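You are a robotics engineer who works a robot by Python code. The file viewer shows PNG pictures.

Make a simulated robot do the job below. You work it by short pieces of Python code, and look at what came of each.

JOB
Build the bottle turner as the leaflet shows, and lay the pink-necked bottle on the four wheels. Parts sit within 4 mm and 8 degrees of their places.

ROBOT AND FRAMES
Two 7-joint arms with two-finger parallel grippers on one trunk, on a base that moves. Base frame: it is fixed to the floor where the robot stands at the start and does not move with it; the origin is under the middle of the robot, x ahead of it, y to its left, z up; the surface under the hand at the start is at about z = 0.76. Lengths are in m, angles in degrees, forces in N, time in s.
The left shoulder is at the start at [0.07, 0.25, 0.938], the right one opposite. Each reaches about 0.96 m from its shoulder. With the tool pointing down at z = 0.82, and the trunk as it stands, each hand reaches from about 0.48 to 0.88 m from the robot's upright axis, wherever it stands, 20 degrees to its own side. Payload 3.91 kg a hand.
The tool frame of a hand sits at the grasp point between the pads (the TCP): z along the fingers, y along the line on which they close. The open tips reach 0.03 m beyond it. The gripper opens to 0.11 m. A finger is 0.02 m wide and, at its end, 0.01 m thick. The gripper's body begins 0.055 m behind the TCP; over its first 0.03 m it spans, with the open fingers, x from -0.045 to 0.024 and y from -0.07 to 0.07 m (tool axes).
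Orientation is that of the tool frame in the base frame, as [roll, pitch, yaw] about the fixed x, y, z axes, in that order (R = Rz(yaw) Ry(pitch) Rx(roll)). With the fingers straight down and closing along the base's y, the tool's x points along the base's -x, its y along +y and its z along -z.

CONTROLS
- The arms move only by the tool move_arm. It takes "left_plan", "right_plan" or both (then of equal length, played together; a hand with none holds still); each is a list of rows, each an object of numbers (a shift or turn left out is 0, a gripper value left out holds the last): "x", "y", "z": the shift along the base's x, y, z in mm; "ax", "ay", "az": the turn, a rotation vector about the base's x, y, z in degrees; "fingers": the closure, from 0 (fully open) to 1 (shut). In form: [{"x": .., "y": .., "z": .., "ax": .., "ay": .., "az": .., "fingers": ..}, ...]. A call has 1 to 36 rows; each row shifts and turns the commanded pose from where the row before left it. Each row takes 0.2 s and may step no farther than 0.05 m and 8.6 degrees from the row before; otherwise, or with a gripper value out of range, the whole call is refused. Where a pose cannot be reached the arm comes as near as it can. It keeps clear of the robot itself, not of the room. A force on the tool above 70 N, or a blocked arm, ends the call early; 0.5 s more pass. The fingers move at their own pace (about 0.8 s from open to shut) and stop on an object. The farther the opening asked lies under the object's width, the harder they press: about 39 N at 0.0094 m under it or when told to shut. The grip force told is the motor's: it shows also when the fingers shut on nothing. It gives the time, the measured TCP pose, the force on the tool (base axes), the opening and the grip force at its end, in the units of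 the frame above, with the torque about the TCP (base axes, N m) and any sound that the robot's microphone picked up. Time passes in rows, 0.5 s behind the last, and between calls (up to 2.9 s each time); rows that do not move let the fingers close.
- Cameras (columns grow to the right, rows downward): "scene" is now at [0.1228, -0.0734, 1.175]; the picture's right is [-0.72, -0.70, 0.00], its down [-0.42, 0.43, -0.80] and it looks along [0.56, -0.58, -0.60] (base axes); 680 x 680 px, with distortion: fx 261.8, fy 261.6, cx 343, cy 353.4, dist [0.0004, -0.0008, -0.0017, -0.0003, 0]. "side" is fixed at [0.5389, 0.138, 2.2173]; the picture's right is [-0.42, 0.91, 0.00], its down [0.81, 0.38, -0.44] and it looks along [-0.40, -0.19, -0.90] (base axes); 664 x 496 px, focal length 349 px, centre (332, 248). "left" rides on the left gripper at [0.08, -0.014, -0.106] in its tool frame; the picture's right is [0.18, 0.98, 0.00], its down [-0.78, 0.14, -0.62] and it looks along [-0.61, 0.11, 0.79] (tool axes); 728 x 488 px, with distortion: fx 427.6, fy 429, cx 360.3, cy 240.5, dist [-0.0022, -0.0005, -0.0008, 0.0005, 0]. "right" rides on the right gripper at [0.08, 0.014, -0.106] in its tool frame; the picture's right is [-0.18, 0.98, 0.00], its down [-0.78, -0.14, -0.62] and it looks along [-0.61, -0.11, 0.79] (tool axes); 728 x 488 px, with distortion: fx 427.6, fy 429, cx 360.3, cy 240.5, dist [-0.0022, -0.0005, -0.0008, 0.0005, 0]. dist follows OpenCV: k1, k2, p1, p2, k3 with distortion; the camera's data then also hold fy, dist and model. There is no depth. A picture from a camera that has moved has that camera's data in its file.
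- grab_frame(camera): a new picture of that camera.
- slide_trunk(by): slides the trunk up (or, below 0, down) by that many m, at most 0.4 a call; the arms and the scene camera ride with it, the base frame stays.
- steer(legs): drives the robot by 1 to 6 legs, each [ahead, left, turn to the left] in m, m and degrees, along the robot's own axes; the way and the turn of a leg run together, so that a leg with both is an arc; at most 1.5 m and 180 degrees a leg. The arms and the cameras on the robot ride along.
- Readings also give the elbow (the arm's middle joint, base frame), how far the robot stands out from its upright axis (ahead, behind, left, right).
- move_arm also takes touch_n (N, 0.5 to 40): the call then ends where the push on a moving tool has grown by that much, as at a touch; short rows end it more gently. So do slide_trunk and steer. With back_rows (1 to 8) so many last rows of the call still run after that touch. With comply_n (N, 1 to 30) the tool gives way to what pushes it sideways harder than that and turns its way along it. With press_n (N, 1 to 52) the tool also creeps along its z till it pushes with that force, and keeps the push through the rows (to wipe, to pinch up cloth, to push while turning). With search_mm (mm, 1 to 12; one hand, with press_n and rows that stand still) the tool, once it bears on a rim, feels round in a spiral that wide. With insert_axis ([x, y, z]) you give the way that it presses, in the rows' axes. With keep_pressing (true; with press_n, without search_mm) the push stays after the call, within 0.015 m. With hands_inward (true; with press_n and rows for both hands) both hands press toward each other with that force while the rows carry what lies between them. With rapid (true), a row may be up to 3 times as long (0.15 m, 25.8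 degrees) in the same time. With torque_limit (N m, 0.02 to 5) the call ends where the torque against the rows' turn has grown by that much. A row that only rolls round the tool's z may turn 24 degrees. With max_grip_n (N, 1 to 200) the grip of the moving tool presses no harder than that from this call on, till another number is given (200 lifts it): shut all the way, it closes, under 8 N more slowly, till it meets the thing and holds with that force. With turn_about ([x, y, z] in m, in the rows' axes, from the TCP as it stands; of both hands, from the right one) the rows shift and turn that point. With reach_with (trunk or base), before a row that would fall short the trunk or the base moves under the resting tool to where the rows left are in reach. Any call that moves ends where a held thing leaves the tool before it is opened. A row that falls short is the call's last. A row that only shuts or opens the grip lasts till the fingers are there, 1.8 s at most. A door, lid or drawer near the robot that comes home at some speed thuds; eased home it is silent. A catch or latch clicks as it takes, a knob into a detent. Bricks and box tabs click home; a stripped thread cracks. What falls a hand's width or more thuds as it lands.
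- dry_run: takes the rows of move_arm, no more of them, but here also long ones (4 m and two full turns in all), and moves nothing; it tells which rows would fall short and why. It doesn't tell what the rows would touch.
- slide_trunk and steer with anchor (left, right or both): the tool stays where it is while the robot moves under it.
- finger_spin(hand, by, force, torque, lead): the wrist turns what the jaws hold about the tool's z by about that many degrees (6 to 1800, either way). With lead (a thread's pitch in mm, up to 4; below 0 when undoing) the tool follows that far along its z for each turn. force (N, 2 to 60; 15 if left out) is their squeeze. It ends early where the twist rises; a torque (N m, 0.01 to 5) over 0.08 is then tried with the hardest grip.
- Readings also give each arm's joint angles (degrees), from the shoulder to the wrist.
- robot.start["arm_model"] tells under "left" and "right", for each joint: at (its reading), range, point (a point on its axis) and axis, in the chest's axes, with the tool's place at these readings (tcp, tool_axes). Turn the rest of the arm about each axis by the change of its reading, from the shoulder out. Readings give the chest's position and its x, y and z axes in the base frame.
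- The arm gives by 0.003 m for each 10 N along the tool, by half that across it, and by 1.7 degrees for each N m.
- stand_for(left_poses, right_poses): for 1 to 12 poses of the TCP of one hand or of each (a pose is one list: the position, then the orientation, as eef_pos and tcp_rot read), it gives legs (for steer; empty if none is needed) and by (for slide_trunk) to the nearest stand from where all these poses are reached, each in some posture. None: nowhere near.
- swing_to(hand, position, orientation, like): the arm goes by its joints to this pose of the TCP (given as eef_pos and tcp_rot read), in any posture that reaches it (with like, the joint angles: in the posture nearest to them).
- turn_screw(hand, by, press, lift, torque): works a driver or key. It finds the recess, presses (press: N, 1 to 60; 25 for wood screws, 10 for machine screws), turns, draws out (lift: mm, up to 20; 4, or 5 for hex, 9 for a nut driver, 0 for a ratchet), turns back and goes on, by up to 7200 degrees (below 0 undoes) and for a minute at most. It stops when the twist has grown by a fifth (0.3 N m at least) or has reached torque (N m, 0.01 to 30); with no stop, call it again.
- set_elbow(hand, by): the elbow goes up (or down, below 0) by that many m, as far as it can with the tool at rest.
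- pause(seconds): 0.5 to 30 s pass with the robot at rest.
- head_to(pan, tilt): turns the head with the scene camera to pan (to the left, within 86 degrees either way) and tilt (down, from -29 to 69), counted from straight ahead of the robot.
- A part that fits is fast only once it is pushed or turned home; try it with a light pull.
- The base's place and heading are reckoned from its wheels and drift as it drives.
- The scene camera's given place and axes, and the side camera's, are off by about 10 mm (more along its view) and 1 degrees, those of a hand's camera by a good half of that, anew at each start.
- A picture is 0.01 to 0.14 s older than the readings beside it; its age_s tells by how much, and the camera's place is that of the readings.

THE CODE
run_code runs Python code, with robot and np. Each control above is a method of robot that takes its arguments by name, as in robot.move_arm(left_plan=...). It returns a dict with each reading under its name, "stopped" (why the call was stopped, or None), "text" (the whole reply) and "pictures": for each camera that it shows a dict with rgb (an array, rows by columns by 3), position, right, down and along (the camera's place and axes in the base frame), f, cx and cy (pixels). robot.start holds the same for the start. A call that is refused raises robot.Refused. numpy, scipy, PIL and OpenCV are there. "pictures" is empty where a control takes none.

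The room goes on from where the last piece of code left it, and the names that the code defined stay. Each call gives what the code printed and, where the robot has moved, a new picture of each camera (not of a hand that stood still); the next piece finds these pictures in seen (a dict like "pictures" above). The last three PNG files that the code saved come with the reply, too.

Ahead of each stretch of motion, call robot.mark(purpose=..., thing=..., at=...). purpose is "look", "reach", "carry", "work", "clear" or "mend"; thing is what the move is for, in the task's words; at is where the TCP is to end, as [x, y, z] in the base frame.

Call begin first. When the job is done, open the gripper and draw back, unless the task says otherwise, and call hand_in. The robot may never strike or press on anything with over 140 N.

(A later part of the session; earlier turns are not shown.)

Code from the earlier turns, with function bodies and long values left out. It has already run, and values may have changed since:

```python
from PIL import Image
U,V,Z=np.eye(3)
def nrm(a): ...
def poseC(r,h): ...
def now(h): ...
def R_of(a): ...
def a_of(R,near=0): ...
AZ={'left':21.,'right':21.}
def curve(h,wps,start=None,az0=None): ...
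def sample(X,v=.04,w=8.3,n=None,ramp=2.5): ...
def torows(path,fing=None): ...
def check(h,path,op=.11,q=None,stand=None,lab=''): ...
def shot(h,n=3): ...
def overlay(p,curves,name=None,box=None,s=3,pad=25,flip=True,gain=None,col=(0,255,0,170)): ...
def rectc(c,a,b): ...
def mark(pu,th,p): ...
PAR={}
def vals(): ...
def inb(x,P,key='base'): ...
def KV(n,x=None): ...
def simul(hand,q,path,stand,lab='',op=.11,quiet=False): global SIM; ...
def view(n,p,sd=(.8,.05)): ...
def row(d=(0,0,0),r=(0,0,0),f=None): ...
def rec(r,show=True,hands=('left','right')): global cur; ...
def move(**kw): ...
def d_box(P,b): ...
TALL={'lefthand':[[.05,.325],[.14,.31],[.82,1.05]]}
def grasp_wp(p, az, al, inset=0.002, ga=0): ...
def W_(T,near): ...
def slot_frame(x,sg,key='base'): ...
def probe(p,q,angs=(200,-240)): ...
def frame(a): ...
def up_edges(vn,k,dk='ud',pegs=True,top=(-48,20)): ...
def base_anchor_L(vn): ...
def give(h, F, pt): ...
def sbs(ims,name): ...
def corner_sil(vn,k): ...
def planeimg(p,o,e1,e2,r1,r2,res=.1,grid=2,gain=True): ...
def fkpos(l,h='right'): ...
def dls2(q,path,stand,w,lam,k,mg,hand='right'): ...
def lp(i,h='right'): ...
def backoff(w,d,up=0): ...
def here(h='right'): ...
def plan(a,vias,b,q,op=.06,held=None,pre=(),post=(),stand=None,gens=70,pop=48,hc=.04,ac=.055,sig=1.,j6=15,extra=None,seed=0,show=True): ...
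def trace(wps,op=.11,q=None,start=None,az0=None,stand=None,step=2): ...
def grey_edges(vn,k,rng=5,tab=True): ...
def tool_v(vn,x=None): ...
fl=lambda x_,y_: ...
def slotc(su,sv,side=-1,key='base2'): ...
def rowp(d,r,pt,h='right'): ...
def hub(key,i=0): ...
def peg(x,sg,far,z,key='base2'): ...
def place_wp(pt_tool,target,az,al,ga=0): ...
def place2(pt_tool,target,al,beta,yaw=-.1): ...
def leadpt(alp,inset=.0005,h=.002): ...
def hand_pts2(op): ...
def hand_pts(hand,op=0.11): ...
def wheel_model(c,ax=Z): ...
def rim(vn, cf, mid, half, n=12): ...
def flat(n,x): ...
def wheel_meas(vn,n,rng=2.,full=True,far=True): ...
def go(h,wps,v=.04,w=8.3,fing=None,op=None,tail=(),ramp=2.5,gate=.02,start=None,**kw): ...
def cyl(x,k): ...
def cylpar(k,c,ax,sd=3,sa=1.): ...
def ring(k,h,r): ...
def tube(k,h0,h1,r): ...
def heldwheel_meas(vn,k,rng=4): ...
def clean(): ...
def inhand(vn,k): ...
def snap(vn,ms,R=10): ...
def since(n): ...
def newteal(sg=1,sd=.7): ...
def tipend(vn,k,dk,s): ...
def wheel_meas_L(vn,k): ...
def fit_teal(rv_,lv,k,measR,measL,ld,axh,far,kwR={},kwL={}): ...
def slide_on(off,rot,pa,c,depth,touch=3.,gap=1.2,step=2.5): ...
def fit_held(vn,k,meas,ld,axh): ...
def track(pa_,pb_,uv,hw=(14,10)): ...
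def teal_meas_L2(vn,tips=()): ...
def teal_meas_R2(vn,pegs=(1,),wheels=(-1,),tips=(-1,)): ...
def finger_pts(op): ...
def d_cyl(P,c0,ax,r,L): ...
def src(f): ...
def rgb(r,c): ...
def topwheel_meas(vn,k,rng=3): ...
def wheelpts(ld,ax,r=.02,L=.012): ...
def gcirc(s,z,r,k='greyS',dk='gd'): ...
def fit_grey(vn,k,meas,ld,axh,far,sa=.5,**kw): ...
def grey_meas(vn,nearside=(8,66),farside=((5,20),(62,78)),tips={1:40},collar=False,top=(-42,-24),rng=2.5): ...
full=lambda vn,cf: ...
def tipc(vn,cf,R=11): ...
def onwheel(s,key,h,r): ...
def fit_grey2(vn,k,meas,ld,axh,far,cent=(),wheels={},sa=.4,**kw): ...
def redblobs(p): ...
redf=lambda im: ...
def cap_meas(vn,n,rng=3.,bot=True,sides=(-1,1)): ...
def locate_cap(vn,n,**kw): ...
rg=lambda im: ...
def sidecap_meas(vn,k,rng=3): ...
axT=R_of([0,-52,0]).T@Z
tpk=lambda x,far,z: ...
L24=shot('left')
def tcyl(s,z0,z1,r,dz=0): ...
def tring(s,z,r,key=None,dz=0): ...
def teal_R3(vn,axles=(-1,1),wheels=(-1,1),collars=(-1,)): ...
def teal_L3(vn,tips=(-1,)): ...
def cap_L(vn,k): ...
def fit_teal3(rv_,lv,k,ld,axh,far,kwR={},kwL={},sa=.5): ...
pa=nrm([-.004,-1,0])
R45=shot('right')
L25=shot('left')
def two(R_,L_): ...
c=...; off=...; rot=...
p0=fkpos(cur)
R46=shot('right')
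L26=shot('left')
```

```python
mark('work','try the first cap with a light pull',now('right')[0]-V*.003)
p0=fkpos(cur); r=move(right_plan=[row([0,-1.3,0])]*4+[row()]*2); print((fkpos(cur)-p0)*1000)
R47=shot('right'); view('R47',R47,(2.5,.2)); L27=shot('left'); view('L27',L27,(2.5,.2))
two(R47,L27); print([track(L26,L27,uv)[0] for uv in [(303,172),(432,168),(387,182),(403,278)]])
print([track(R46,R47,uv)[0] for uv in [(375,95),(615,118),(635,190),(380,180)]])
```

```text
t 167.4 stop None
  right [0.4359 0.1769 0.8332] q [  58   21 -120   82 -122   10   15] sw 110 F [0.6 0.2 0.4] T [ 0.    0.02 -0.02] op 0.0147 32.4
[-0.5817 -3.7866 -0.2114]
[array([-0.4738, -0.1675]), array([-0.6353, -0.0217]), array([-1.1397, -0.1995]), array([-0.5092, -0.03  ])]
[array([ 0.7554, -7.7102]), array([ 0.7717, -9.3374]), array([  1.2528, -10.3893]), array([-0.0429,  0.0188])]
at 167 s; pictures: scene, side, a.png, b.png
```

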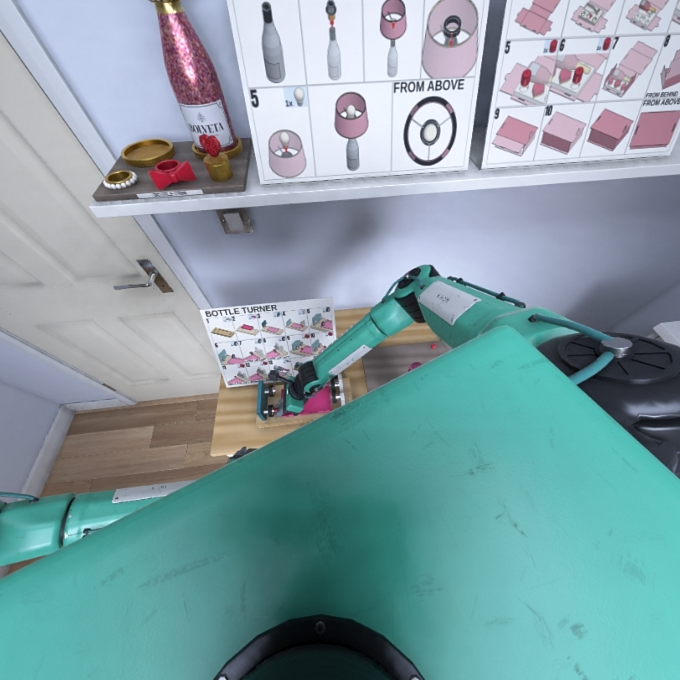

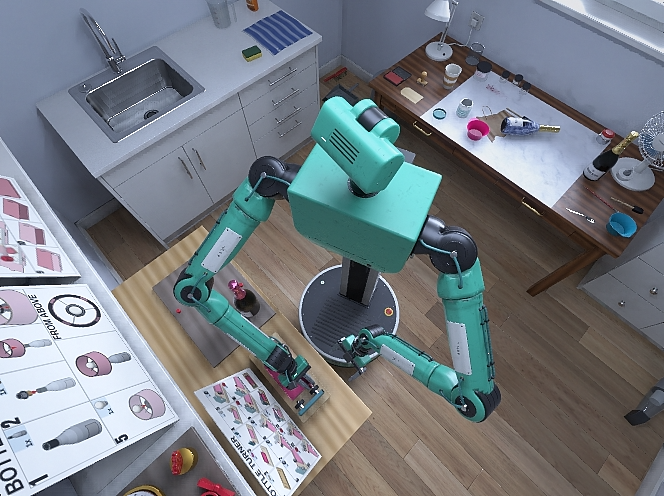

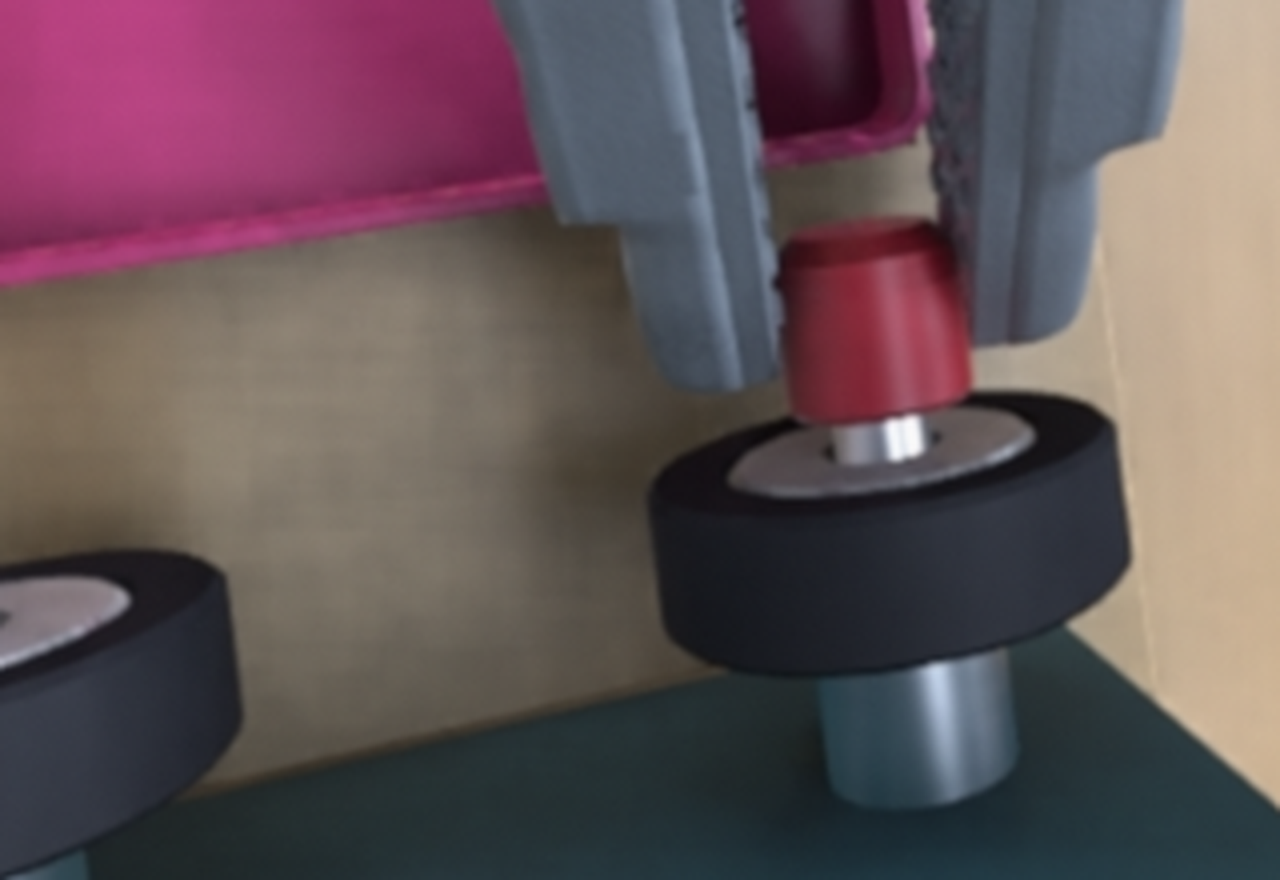

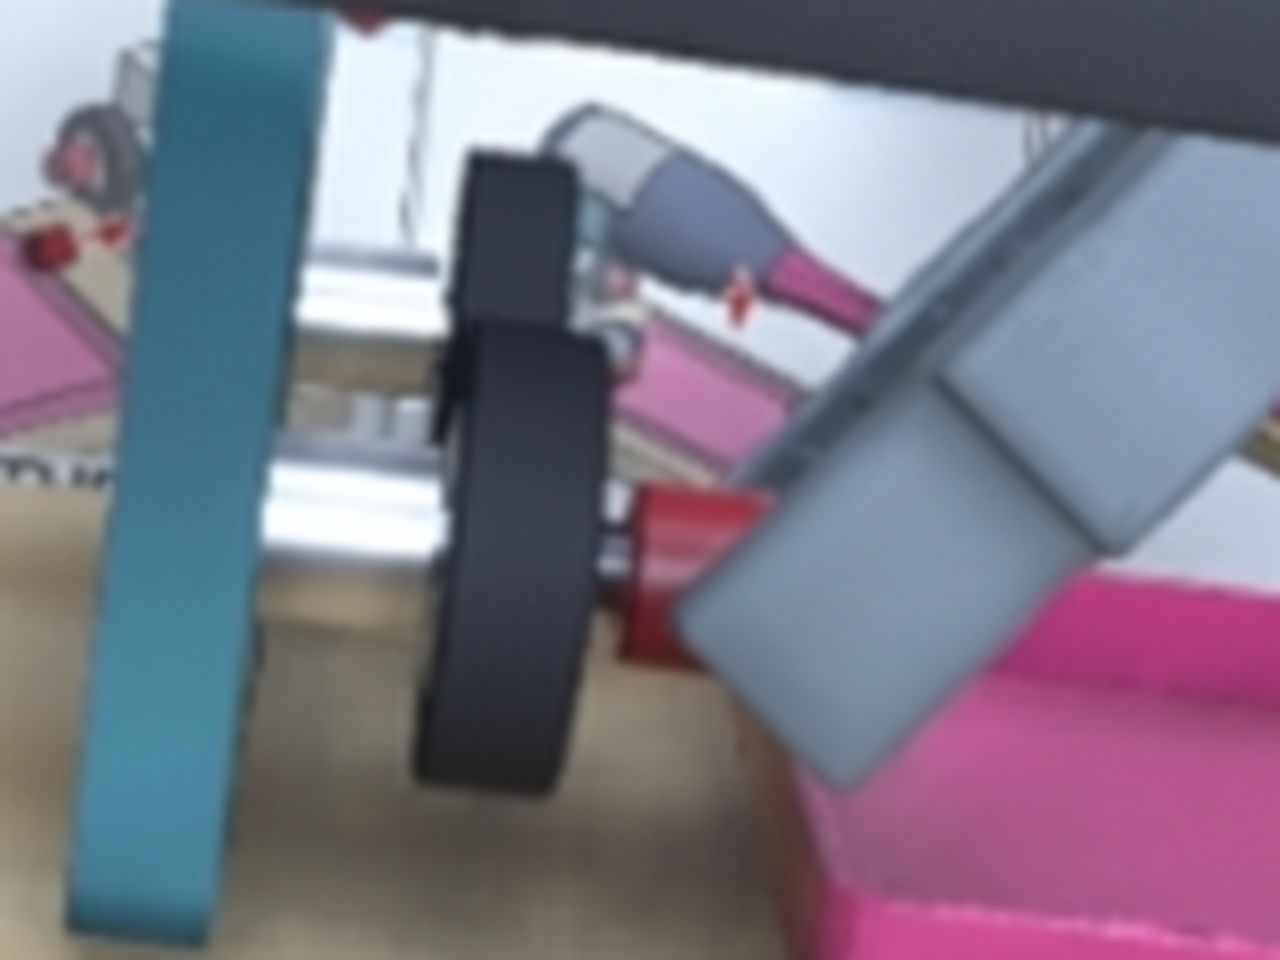

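```python
PAR['tealS'][0][1]+=1.7
off,rot,pa_,c=fit_teal3('R47','L27','c1',np.array([.0117,-.0003,.031]),axT,-1,kwR=dict(axles=(1,),collars=(-1,1)),kwL=dict(tips=()))
x=vals(); print('left tool by view',tool_v('L27')[0],now('left')[0],poseC(cur,'left')[0],AZ)
tgt=tpk(x,-1,-12-2.0); print(tgt)
PR=hand_pts('right',.016)@now('right')[1].T+now('right')[0]
from scipy.spatial import cKDTree
for az,al,ga in [(-35,-45,0),(-30,-40,-8),(-45,-45,0),(-20,-40,-15)]:
    R=R_of([az,al,ga]); F=finger_pts(0.0); F=F[np.argmin((F@R.T)[:,1])]; w=np.r_[tgt-R@F,az,al,ga]
    PL=hand_pts('left',0.)@R.T+w[:3]
    print(az,al,ga,R[:,2].round(2),F,w.round(3),'hands %.3f'%cKDTree(PR).query(PL)[0].min(),'zmin %.3f'%PL[:,2].min())
    check('left',sample(curve('left',[w+np.r_[-.03,.02,.005,0,0,0],w])),0.)
```

```text
tealS [469.53 235.05 784.72   0.01   0.01  -0.31   1.  ] +- [0.64 0.64 0.1  0.23 0.05 0.2  0.  ]
c1 [432.57 204.07 815.78  -0.36  -0.     0.18] +- [0.66 0.67 0.18 0.4  0.5  0.43]
v_R47 [ 1.16  0.98 -0.08  0.18 -0.05 -0.03] +- 
v_L27 [-0.32 -2.75 -3.41 -0.13 -0.09 -0.18] +- 
tw1 [1.74] +- [0.15]
tw-1 [1.52] +- [0.22]
R47:ax[4] 0.4/0.2; R47:ax[4] -0.4/0.2; R47:tip[2] 0.2/0.5; R47:ws[6] -0.1/0.1; R47:ws[6] 0.3/0.1; R47:hub[20] -0.3/0.8; R47:ws[6] -0.0/0.2; R47:ws[6] -0.1/0.1; R47:hub[19] -0.5/0.5; R47:sp[4] -0.1/0.1; R47:sp[4] -0.4/0.1; R47:sp[1] 1.3/0.0; R47:sp[4] 0.0/0.1; L27:e0[12] 0.1/0.3; L27:e-12[12] 0.0/0.2; L27:wn[6] 0.1/0.2; L27:wn[6] 0.0/0.0; L27:wf[6] -0.1/0.1; R47:tf[8] -0.2/1.3; R47:tn[7] 0.7/0.2; R47:b[10] -0.7/0.6; R47:s[5] -0.1/0.8; R47:s[4] 0.0/0.7; L27:ct[5] -0.2/0.1; L27:cb[5] 0.1/0.0; L27:cl[5] 0.3/0.5
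TIP - PART [ 0.6642 -4.4241  0.0464] turn [-0.0157  0.0001 -0.3232] peg axis [-0.0054 -1.     -0.0001] (array([ 0.0117, -0.0005,  0.0314]), array([-0.7818,  0.002 , -0.6235]))
left tool by view [0.2853 0.2263 0.8611] [0.2893 0.2271 0.8623] [0.2904 0.2259 0.8609] {'left': -8, 'right': np.float64(-90.23590027818003)}
[0.4335 0.2492 0.8158]
-35 -45 0 [ 0.58 -0.41 -0.71] [-0.0098 -0.0102  0.03  ] [  0.416   0.274   0.83  -35.    -45.      0.   ] hands 0.044 zmin 0.802
l n=8    [  56   33 -123   88  -35  -17  103] sw 114 arm 0.268 hand 0.129@7 err 0.000
-30 -40 -8 [ 0.5  -0.41 -0.76] [-0.0098 -0.0102  0.03  ] [  0.417   0.273   0.831 -30.    -40.     -8.   ] hands 0.044 zmin 0.800
l n=7    [  60   32 -125   88  -19  -13  101] sw 117 arm 0.260 hand 0.129@6 err 0.000
-45 -45 0 [ 0.5  -0.5  -0.71] [-0.0098 -0.0102  0.03  ] [  0.421   0.276   0.83  -45.    -45.      0.   ] hands 0.044 zmin 0.802
l n=9    [  55   35 -118   84  -42   -5  102] sw 111 arm 0.251 hand 0.126@8 err 0.000
-20 -40 -15 [ 0.54 -0.41 -0.74] [-0.0098 -0.0102  0.03  ] [  0.413   0.272   0.829 -20.    -40.    -15.   ] hands 0.044 zmin 0.797
l n=7    [  56   34 -120   88  -20  -15  109] sw 112 arm 0.266 hand 0.131@6 err 0.000
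at 167 s; pictures: a.png, b.png
```

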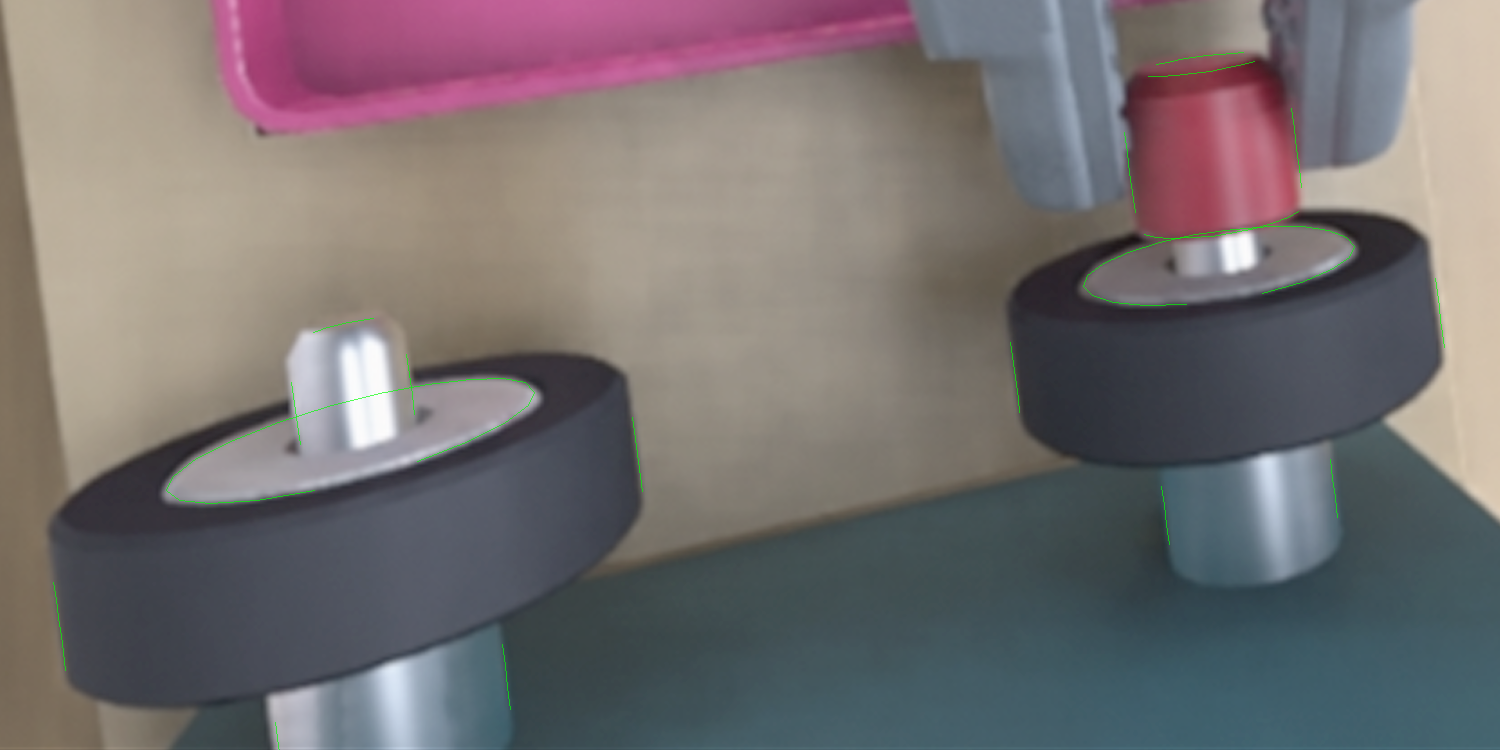

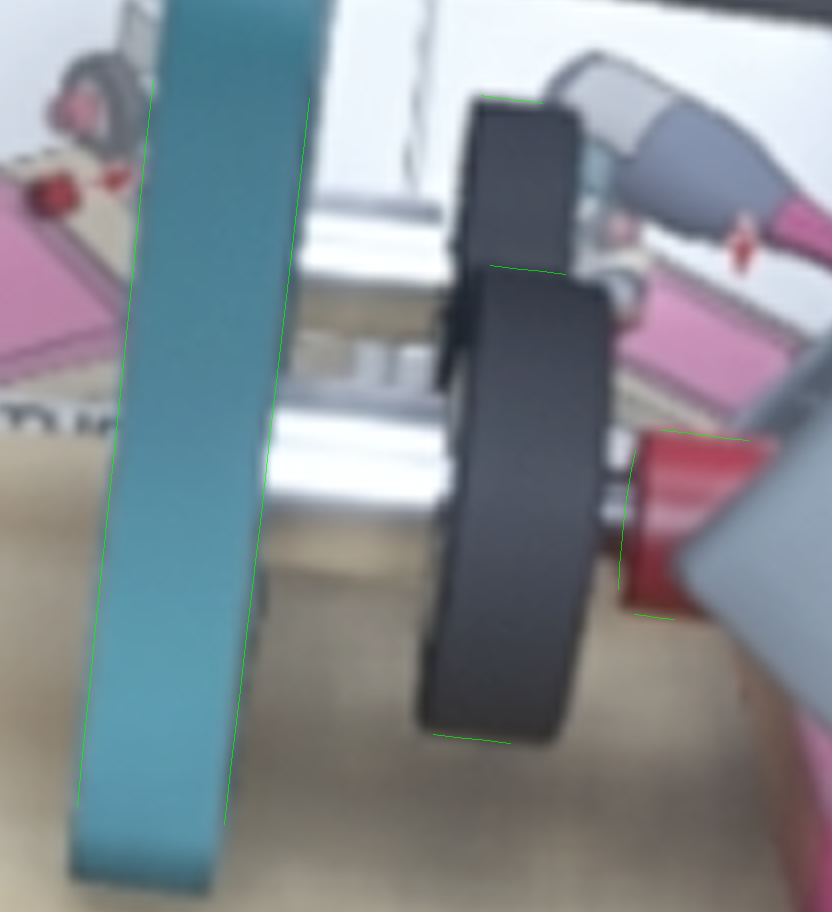

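```python
az,al,ga=-32,-45,0; R=R_of([az,al,ga]); FL=np.array([-.0093,-.0097,.0293]); tgt=tpk(x,-1,-12-5.0); wL=np.r_[tgt-R@FL,az,al,ga]
mark('reach','teal upright (back it while the cap is pressed)',wL)
r=go('left',[np.r_[.37,.283,.84,-26,-42,0],wL],v=.021,fing={0:1.0},op=.05)
L28=shot('left'); view('L28',L28,(2.5,.2)); R48=shot('right'); view('R48',R48,(2.5,.2))
overlay(KV('L28'),[inb(x,rectc([0,x['ud'][1]/2,z],U*x['ud'][0],V*x['ud'][1]/2),'tealS') for z in (0,-12)]+[tpk(x,-1,-12)[None]],'a.png',s=3,gain=.7,pad=60)
```

```text
l n=10   [  55   34 -121   88  -31  -19  100] sw 113 arm 0.272 hand 0.118@9 err 0.000
t 170.4 stop None
  left [0.4169 0.2732 0.8299] q [  54   34 -118   88  -28  -18   96] sw 110 F [-0.9 -0.9  0.5] T [0.05 0.01 0.  ] op 0.0 29.6
  at [0.4165 0.273  0.8287] [-31.77 -44.9   -0.2 ] off mm [ 1.  -1.9 -1.2]
at 170 s; pictures: scene, left, side, a.png
```

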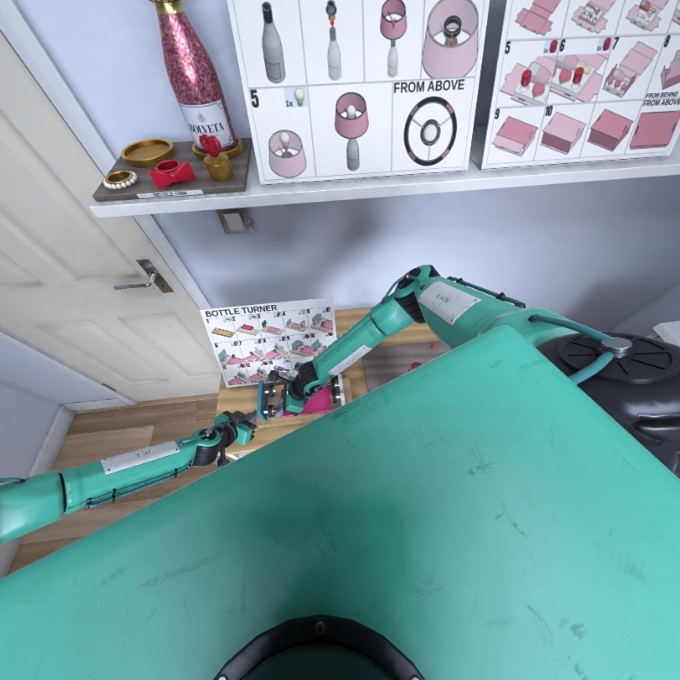

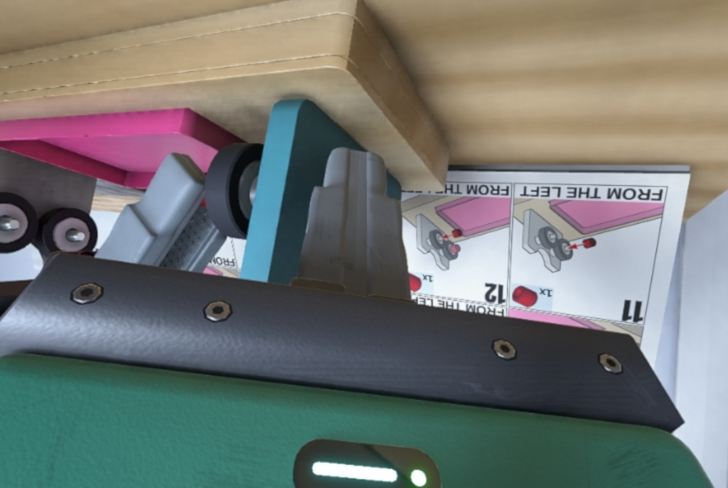

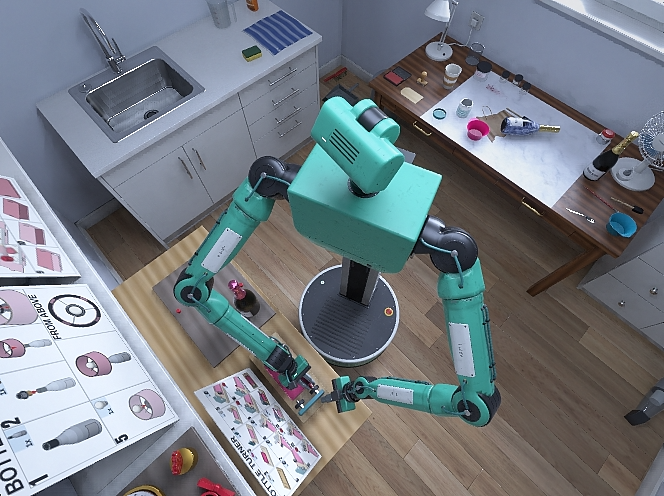

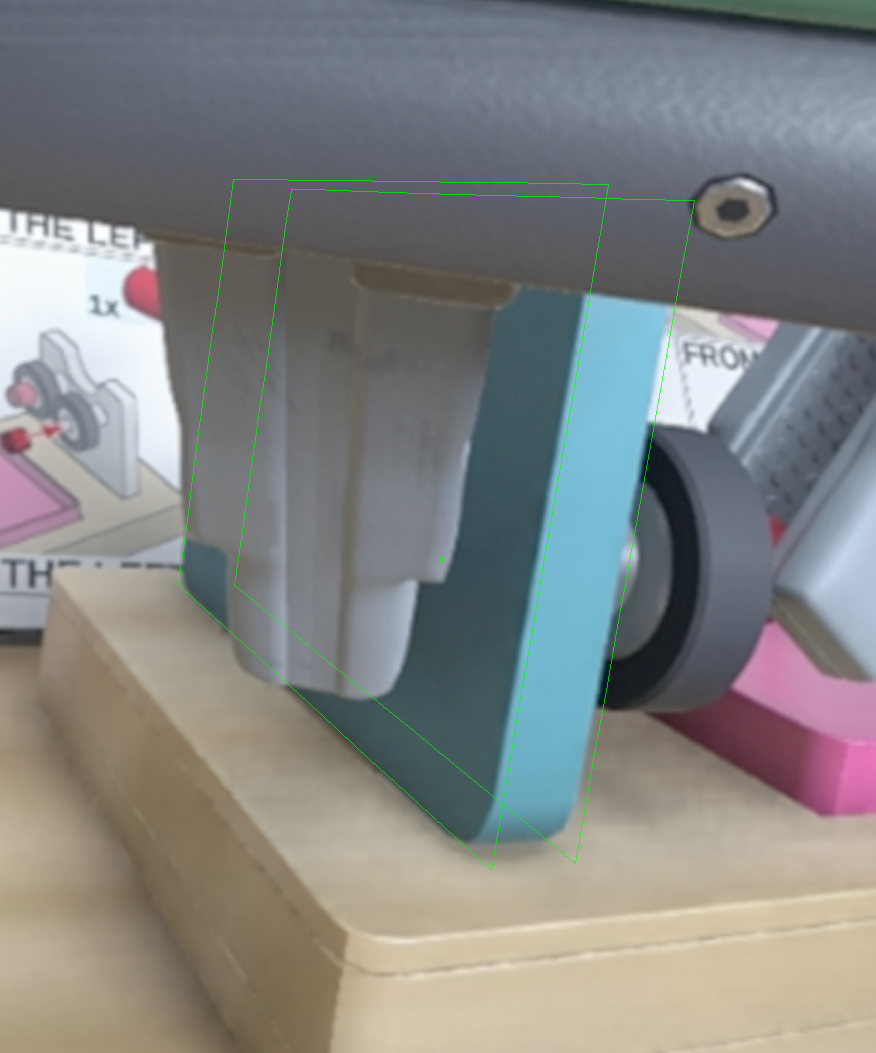

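```python
dR,rR=give('right',[0,27,0],c); dL,rL=give('left',[0,-27,0],tpk(x,-1,-12)); print(dR,rR,dL,rL)
n=7; RP=[row([.15,1.9,0])]*2+[row(dR*1.35/n,rR/n)]*n+[row()]*2; LP=[row([.4,-2.4,0])]*2+[row(dL*1.35/n,rL/n)]*n+[row()]*2
mark('work','press the first cap home',now('right')[0]+V*.005)
p0=fkpos(cur); p1=fkpos(cur,'left'); r=move(right_plan=RP,left_plan=LP,touch_n=36.,max_grip_n=200); print((fkpos(cur)-p0)*1000,(fkpos(cur,'left')-p1)*1000)
R49=shot('right'); view('R49',R49,(2.5,.2)); L29=shot('left')
def cr(R_): return Image.fromarray(R_['rgb']).rotate(180).crop((280,280,420,440)).resize((700,800),Image.LANCZOS)
sbs([cr(R46),cr(R49)],'a.png'); print([track(R46,R49,uv)[0] for uv in [(375,95),(615,118),(635,190),(380,180)]])
```

```text
[-0.3318  5.6022 -1.9409] [ 0.7952  0.     -0.1416] [ 0.9088 -4.6206 -1.0768] [-0.6459 -0.     -0.7614]
t 172.8 stop None
  left [0.4168 0.2671 0.8298] q [  53   34 -118   88  -28  -19   95] sw 109 F [-1.  12.   2.2] T [ 0.13 -0.04  0.18] op 0.0 28.7
  right [0.4356 0.1806 0.8335] q [  59   20 -121   80 -120    8   14] sw 111 F [ -1.4 -17.9  11.2] T [-0.07  0.04  0.06] op 0.0147 32.0
  {'heard': 'snap'}
[ 1.0156  2.2516 -0.1408] [ 0.3231 -5.0921 -0.0395]
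[array([1.6428, 4.5985]), array([1.3031, 5.7899]), array([2.9124, 0.7979]), array([0.317 , 0.4455])]
at 173 s; pictures: scene, right, left, side, a.png
```

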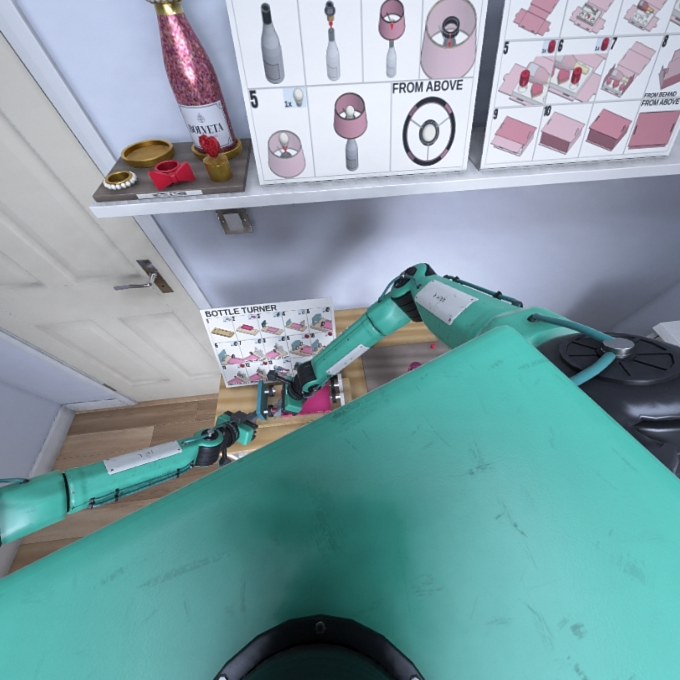

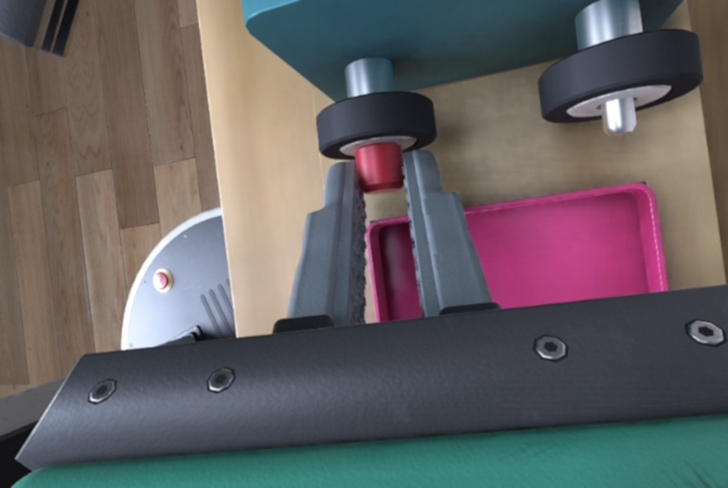

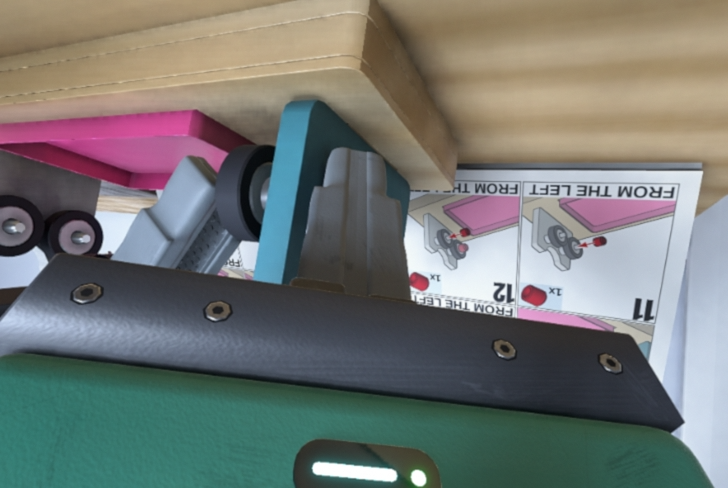

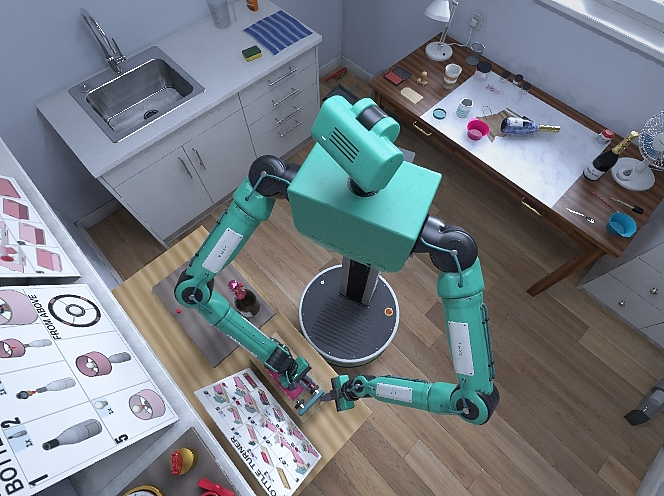

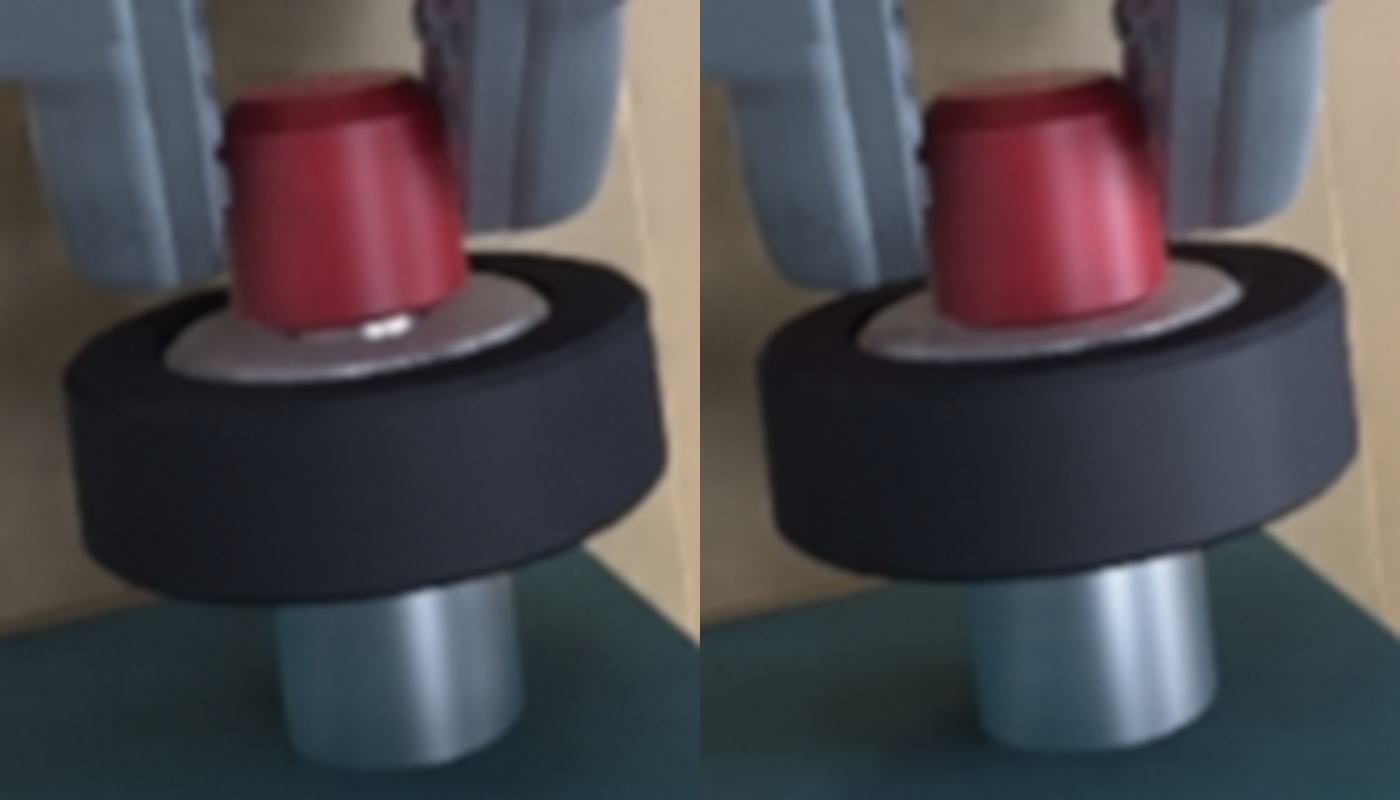

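```python
mark('work','try the first cap with a light pull',now('right')[0]-V*.001)
n=4; RP=[row(np.array([.4,-7.2,2.6])/n,-rR/n)]*n+[row([0,-1.3,0])]*2+[row()]*2; LP=[row(-dL*1.35/n,-rL/n)]*n+[row([0,2.5,0])]*2+[row()]*2
p0=fkpos(cur); r=move(right_plan=RP,left_plan=LP); print((fkpos(cur)-p0)*1000)
R50=shot('right'); view('R50',R50,(2.5,.2))
sbs([cr(R49),cr(R50)],'a.png'); print([track(R49,R50,uv)[0] for uv in [(375,99),(615,122),(635,190),(380,180)]])
```

```text
t 174.5 stop None
  left [0.4165 0.2744 0.8292] q [  53   35 -117   88  -28  -18   95] sw 109 F [ 0.1 -0.1  0.2] T [-0.03 -0.01 -0.01] op 0.0 28.9
  right [0.4345 0.1802 0.8333] q [  58   21 -120   81 -121   10   14] sw 110 F [-0.1  3.1 -1.8] T [0.07 0.03 0.03] op 0.0147 31.9
[ 1.2217 -0.5177 -1.389 ]
[array([-0.2896,  0.7001]), array([-0.7415, -1.5541]), array([-1.7789, -2.4261]), array([ 0.0358, -0.0027])]
at 175 s; pictures: scene, left, side, a.png
```

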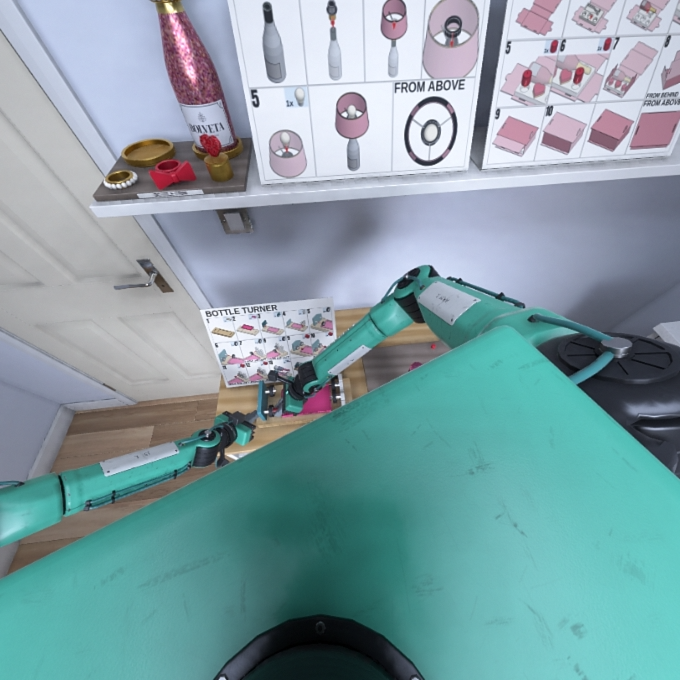

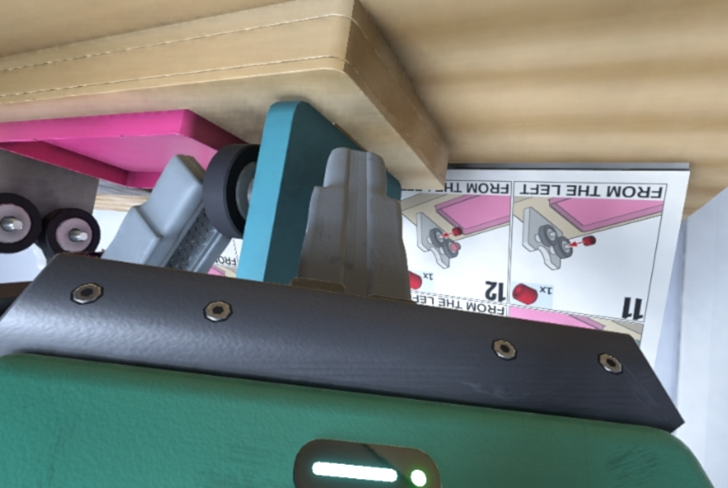

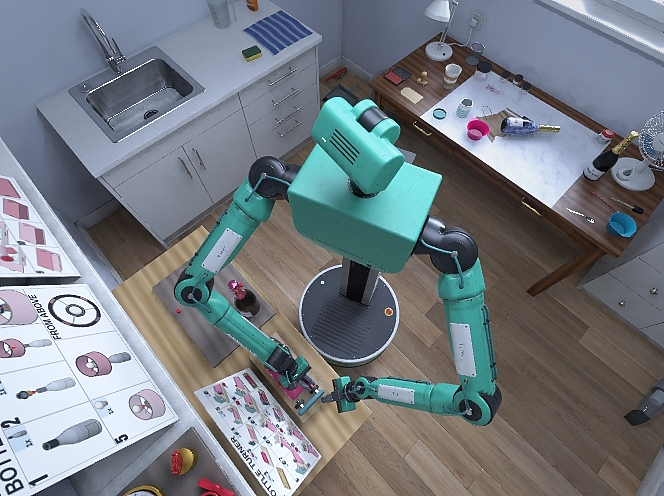

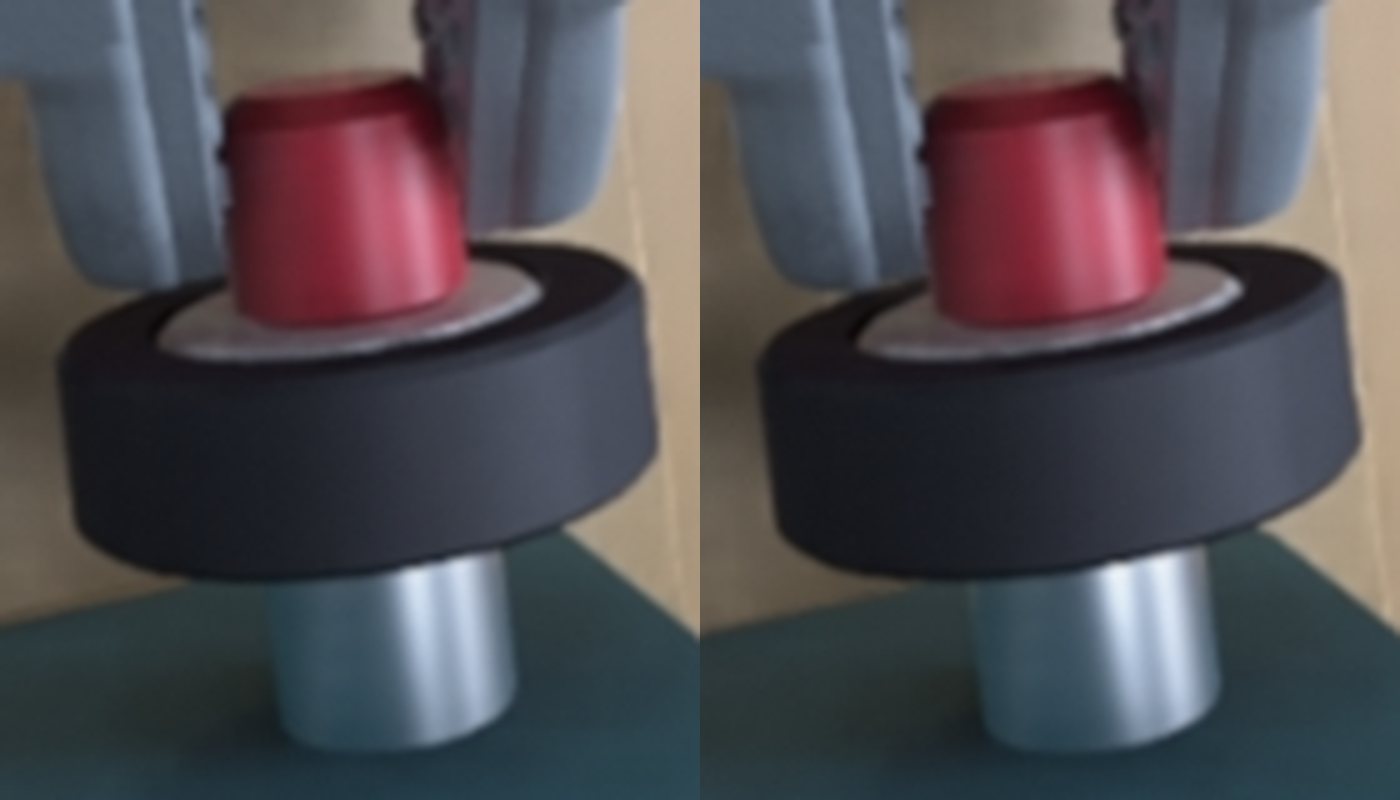

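```python
HELD=None; x=vals(); a=here(); q=cur['right_joint angles']
TALL['lefthand']=[[0.25,0.56],[0.25,0.45],[0.8,1.05]]; TALL['teal']=[[0.41,0.528],[0.233,0.248],[0.7,0.864]]; TALL['tealp']=[[0.412,0.526],[0.193,0.234],[0.7,0.836]]
PL_={}
for n_,az in (('C4',-100),('C3',-150)):
    G=grasp_wp(flat(n_,x)+Z*.0025,az,-52,inset=.0); H=backoff(G,.02,.03)
    w_,qe=plan(a,[[.47,.05,.93,-95,15,0],[.55,-.12,.93,(az-90)/2,-5,0],[.58,-.28,.89,az,-35,0]],H,q,op=.03,pre=[backoff(a,.02,.004)],j6=20,gens=100)
    trace(w_,op=.03); PL_[n_]=(w_,G)
for az in (-55,-60,-65):
    R=R_of([az,-45,0]); w=np.r_[tpk(x,1,-12-5.0)-R@FL,az,-45,0]; PL=hand_pts('left',0.)@R.T+w[:3]-V*.005
    print(az,w.round(3),'teal(body) %.3f'%d_box(PL[hand_pts('left',0.)[:,2]<-.05],TALL['teal']).min()); check('left',sample(curve('left',[w])),0.); print(SIM['Q'].round().astype(int)[:,4:7].tolist())
```

```text
len 24.5 bend 0.3 bottle 0.058 leaf 0.041 {} arm [0.063 0.066 0.055] err 0.000 dq 8 j3min -125
   end [  60.   40. -125.   55. -111.   78.  -21.] sw 127
   end [  61.   39. -129.   55. -108.   76.  -21.] sw 130
   end [  58.   41. -121.   55. -113.   79.  -22.] sw 124
cost 24.9
[[   0.439    0.167    0.851  -89.857   38.373   -9.725]
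 [   0.461    0.08     0.908  -99.772    2.599   10.681]
 [   0.509   -0.047    0.93  -102.509  -22.933    7.15 ]
 [   0.56    -0.184    0.899 -101.704  -32.682    4.561]
 [   0.643   -0.373    0.841 -100.     -52.       0.   ]]
r n=21   [  59   40 -124   55 -111   78  -21] sw 126 arm 0.062 hand 0.042@14 err 0.000
0 [0.44 0.17 0.85] [  59   23 -119   84 -122   11   15  109] 0.071
2 [0.45 0.13 0.88] [  57   31 -110   96 -136   31   22  100] 0.062
4 [0.45 0.11 0.9 ] [  58   29 -109  101 -142   52   30   98] 0.080
6 [0.46 0.08 0.91] [  62   27 -111  102 -136   69   33  100] 0.091
8 [0.49 0.01 0.92] [  66   30 -112  100 -122   79   27  103] 0.073
10 [ 0.51 -0.06  0.93] [  68   35 -114   98 -116   84   20  106] 0.069
12 [ 0.54 -0.13  0.91] [  68   40 -116   95 -115   82   12  109] 0.076
14 [ 0.57 -0.21  0.89] [  67   44 -119   88 -115   81    3  113] 0.085
16 [ 0.6  -0.28  0.87] [  65   44 -121   78 -113   80   -6  118] 0.091
18 [ 0.63 -0.35  0.85] [  62   42 -123   63 -112   79  -17  123] 0.099
20 [ 0.64 -0.37  0.84] [  59   40 -124   55 -111   78  -21  126] 0.106
len 24.4 bend 0.1 bottle 0.040 leaf 0.061 {} arm [0.065 0.072 0.059] err 0.000 dq 4 j3min -124
   end [  58.   46. -124.   57.  -75.   82.    2.] sw 127
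   end [  60.   45. -128.   57.  -72.   81.    1.] sw 131
   end [  56.   47. -119.   57.  -78.   84.    2.] sw 124
cost 24.5
[[   0.439    0.167    0.851  -89.857   38.373   -9.725]
 [   0.473    0.038    0.915 -101.321   21.459   -6.228]
 [   0.485   -0.012    0.928 -109.275   10.111   -4.422]
 [   0.532   -0.262    0.867 -140.541  -37.282   -0.858]
 [   0.525   -0.362    0.841 -150.     -52.       0.   ]]
r n=18   [  58   46 -124   57  -75   82    2] sw 127 arm 0.065 hand 0.038@12 err 0.000
0 [0.44 0.17 0.85] [  59   23 -119   84 -122   11   15  109] 0.071
2 [0.45 0.12 0.88] [  61   33 -116   95 -126   19   17  106] 0.065
4 [0.47 0.05 0.91] [  64   41 -115  104 -128   33   23  106] 0.069
6 [ 0.49 -0.01  0.93] [  69   44 -117  108 -123   47   28  107] 0.082
8 [ 0.5  -0.08  0.92] [  71   47 -119  105 -113   56   28  110] 0.083
10 [ 0.52 -0.15  0.9 ] [  71   48 -121   97 -102   63   24  113] 0.086
12 [ 0.53 -0.22  0.88] [  68   48 -123   85  -91   69   17  117] 0.089
14 [ 0.53 -0.3   0.86] [  64   47 -123   72  -82   76   10  122] 0.099
16 [ 0.53 -0.35  0.84] [  59   46 -124   59  -76   82    3  126] 0.115
-55 [  0.498   0.28    0.83  -55.    -45.      0.   ] teal(body) 0.017
l n=5    [  55   27 -111   68  -35   15   89] sw 107 arm 0.168 hand 0.061@4 err 0.000
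[[-29, -14, 95], [-31, -6, 94], [-34, 5, 92], [-35, 12, 90], [-35, 15, 89]]
-60 [  0.501   0.28    0.83  -60.    -45.      0.   ] teal(body) 0.023
l n=6    [  55   27 -109   65  -36   20   86] sw 105 arm 0.158 hand 0.059@5 err 0.000
[[-29, -15, 95], [-31, -7, 94], [-33, 2, 92], [-36, 12, 89], [-36, 18, 87], [-36, 20, 86]]
-65 [  0.503   0.281   0.83  -65.    -45.      0.   ] teal(body) 0.028
l n=6    [  54   26 -108   62  -37   26   83] sw 104 arm 0.147 hand 0.058@5 err 0.000
[[-29, -14, 94], [-32, -6, 94], [-35, 5, 91], [-37, 17, 87], [-37, 24, 84], [-37, 26, 83]]
at 175 s; pictures: none, as the robot has not moved
```

```python
def go2(wr,wl,fr=None,fl_=None,opr=None,opl=None,vl=.02,wl_=4.,delay=0,gate=.02,startl=None,**kw):
    pr=sample(curve('right',wr)); check('right',pr,opr or cur['right_opening']); g1=min(SIM['arm'],SIM['hand'])
    pl=sample(curve('left',wl,startl),v=vl,w=wl_); check('left',pl,opl or cur['left_opening']); g2=min(SIM['arm'],SIM['hand'])
    if min(g1,g2)<gate: raise RuntimeError('clearance')
    A=torows(pr,fr); B=[row()]*delay+torows(pl,fl_); n=max(len(A),len(B)); A+=[row()]*(n-len(A)); B+=[row()]*(n-len(B))
    d=robot.dry_run(right_plan=A,left_plan=B)
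    if 'every row is in reach' not in d['text'] or 'short' in d['text']: print('NOT RUN',d['text']); raise RuntimeError('dry run')
    r=move(right_plan=A,left_plan=B,**kw)
    for h,w in (('right',wr),('left',wl)):
        t,R=now(h); a=a_of(R,w[-1][3]); AZ[h]=a[0]; print('  at',t,a.round(2),'off mm',((t-w[-1][:3])*1000).round(1))
    return r
wps,G=PL_['C3']; R=R_of([-58,-45,0]); wL=np.r_[tpk(x,1,-12-5.0)-R@FL,-58,-45,0]; aL=W_(now('left'),-32)
mark('clear','first cap',wps[0]); r=move(right_plan=[row(f=.727)])
mark('reach','second cap',G); r=go2(wps,[(aL+wL)/2+np.r_[0,.006,0,0,0,0],wL],opr=.03)
R51=shot('right'); view('R51',R51,(2.5,.2)); L30=shot('left'); view('L30',L30,(2.5,.2)); locate_cap('R51','C3')
overlay(KV('L30'),[inb(x,rectc([0,x['ud'][1]/2,z],U*x['ud'][0],V*x['ud'][1]/2),'tealS') for z in (0,-12)]+[tpk(x,1,-12)[None]],'b.png',s=3,gain=.7,pad=60)
```

```text
t 175.2 stop None
  right [0.4372 0.1777 0.8324] q [  58   21 -120   81 -121   10   14] sw 110 F [ 0.4  0.9 -0.7] T [-0.    0.01 -0.05] op 0.0297 0.0
r n=18   [  58   45 -124   57  -75   82    1] sw 127 arm 0.067 hand 0.038@12 err 0.000
l n=9    [  55   27 -109   66  -36   18   87] sw 105 arm 0.162 hand 0.060@8 err 0.000
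t 180.0 stop None
  left [0.4993 0.2795 0.8299] q [  55   27 -110   66  -35   18   86] sw 106 F [-0.1  0.4  0.1] T [-0.02  0.05  0.01] op 0.0 28.4
  right [ 0.5246 -0.3622  0.8411] q [  57   46 -122   58  -76   83    2] sw 126 F [ 0.1 -0.6 -0.9] T [-0.02 -0.01 -0.02] op 0.0297 0.1
  at [ 0.5242 -0.3629  0.8394] [-150.14  -52.13    0.41] off mm [-0.8 -1.1 -1.3]
  at [0.4987 0.2811 0.83  ] [-57.85 -44.96  -0.17] off mm [-0.8  1.   0. ]
v_R51 [-0.58  0.   -2.4  -0.   -0.01 -0.01] +- 
R51:C3tn[8] 0.2/0.1; R51:C3tf[8] 0.0/0.1; R51:C3b[8] 0.1/0.6; R51:C3s[5] -0.1/0.0; R51:C3s[5] 0.1/0.1
[ 0.5261 -0.3614  0.8393] [ 0.5242 -0.3629  0.8394] [ 0.5236 -0.3622  0.844 ]
at 180 s; pictures: scene, right, left, side, a.png, b.png
```

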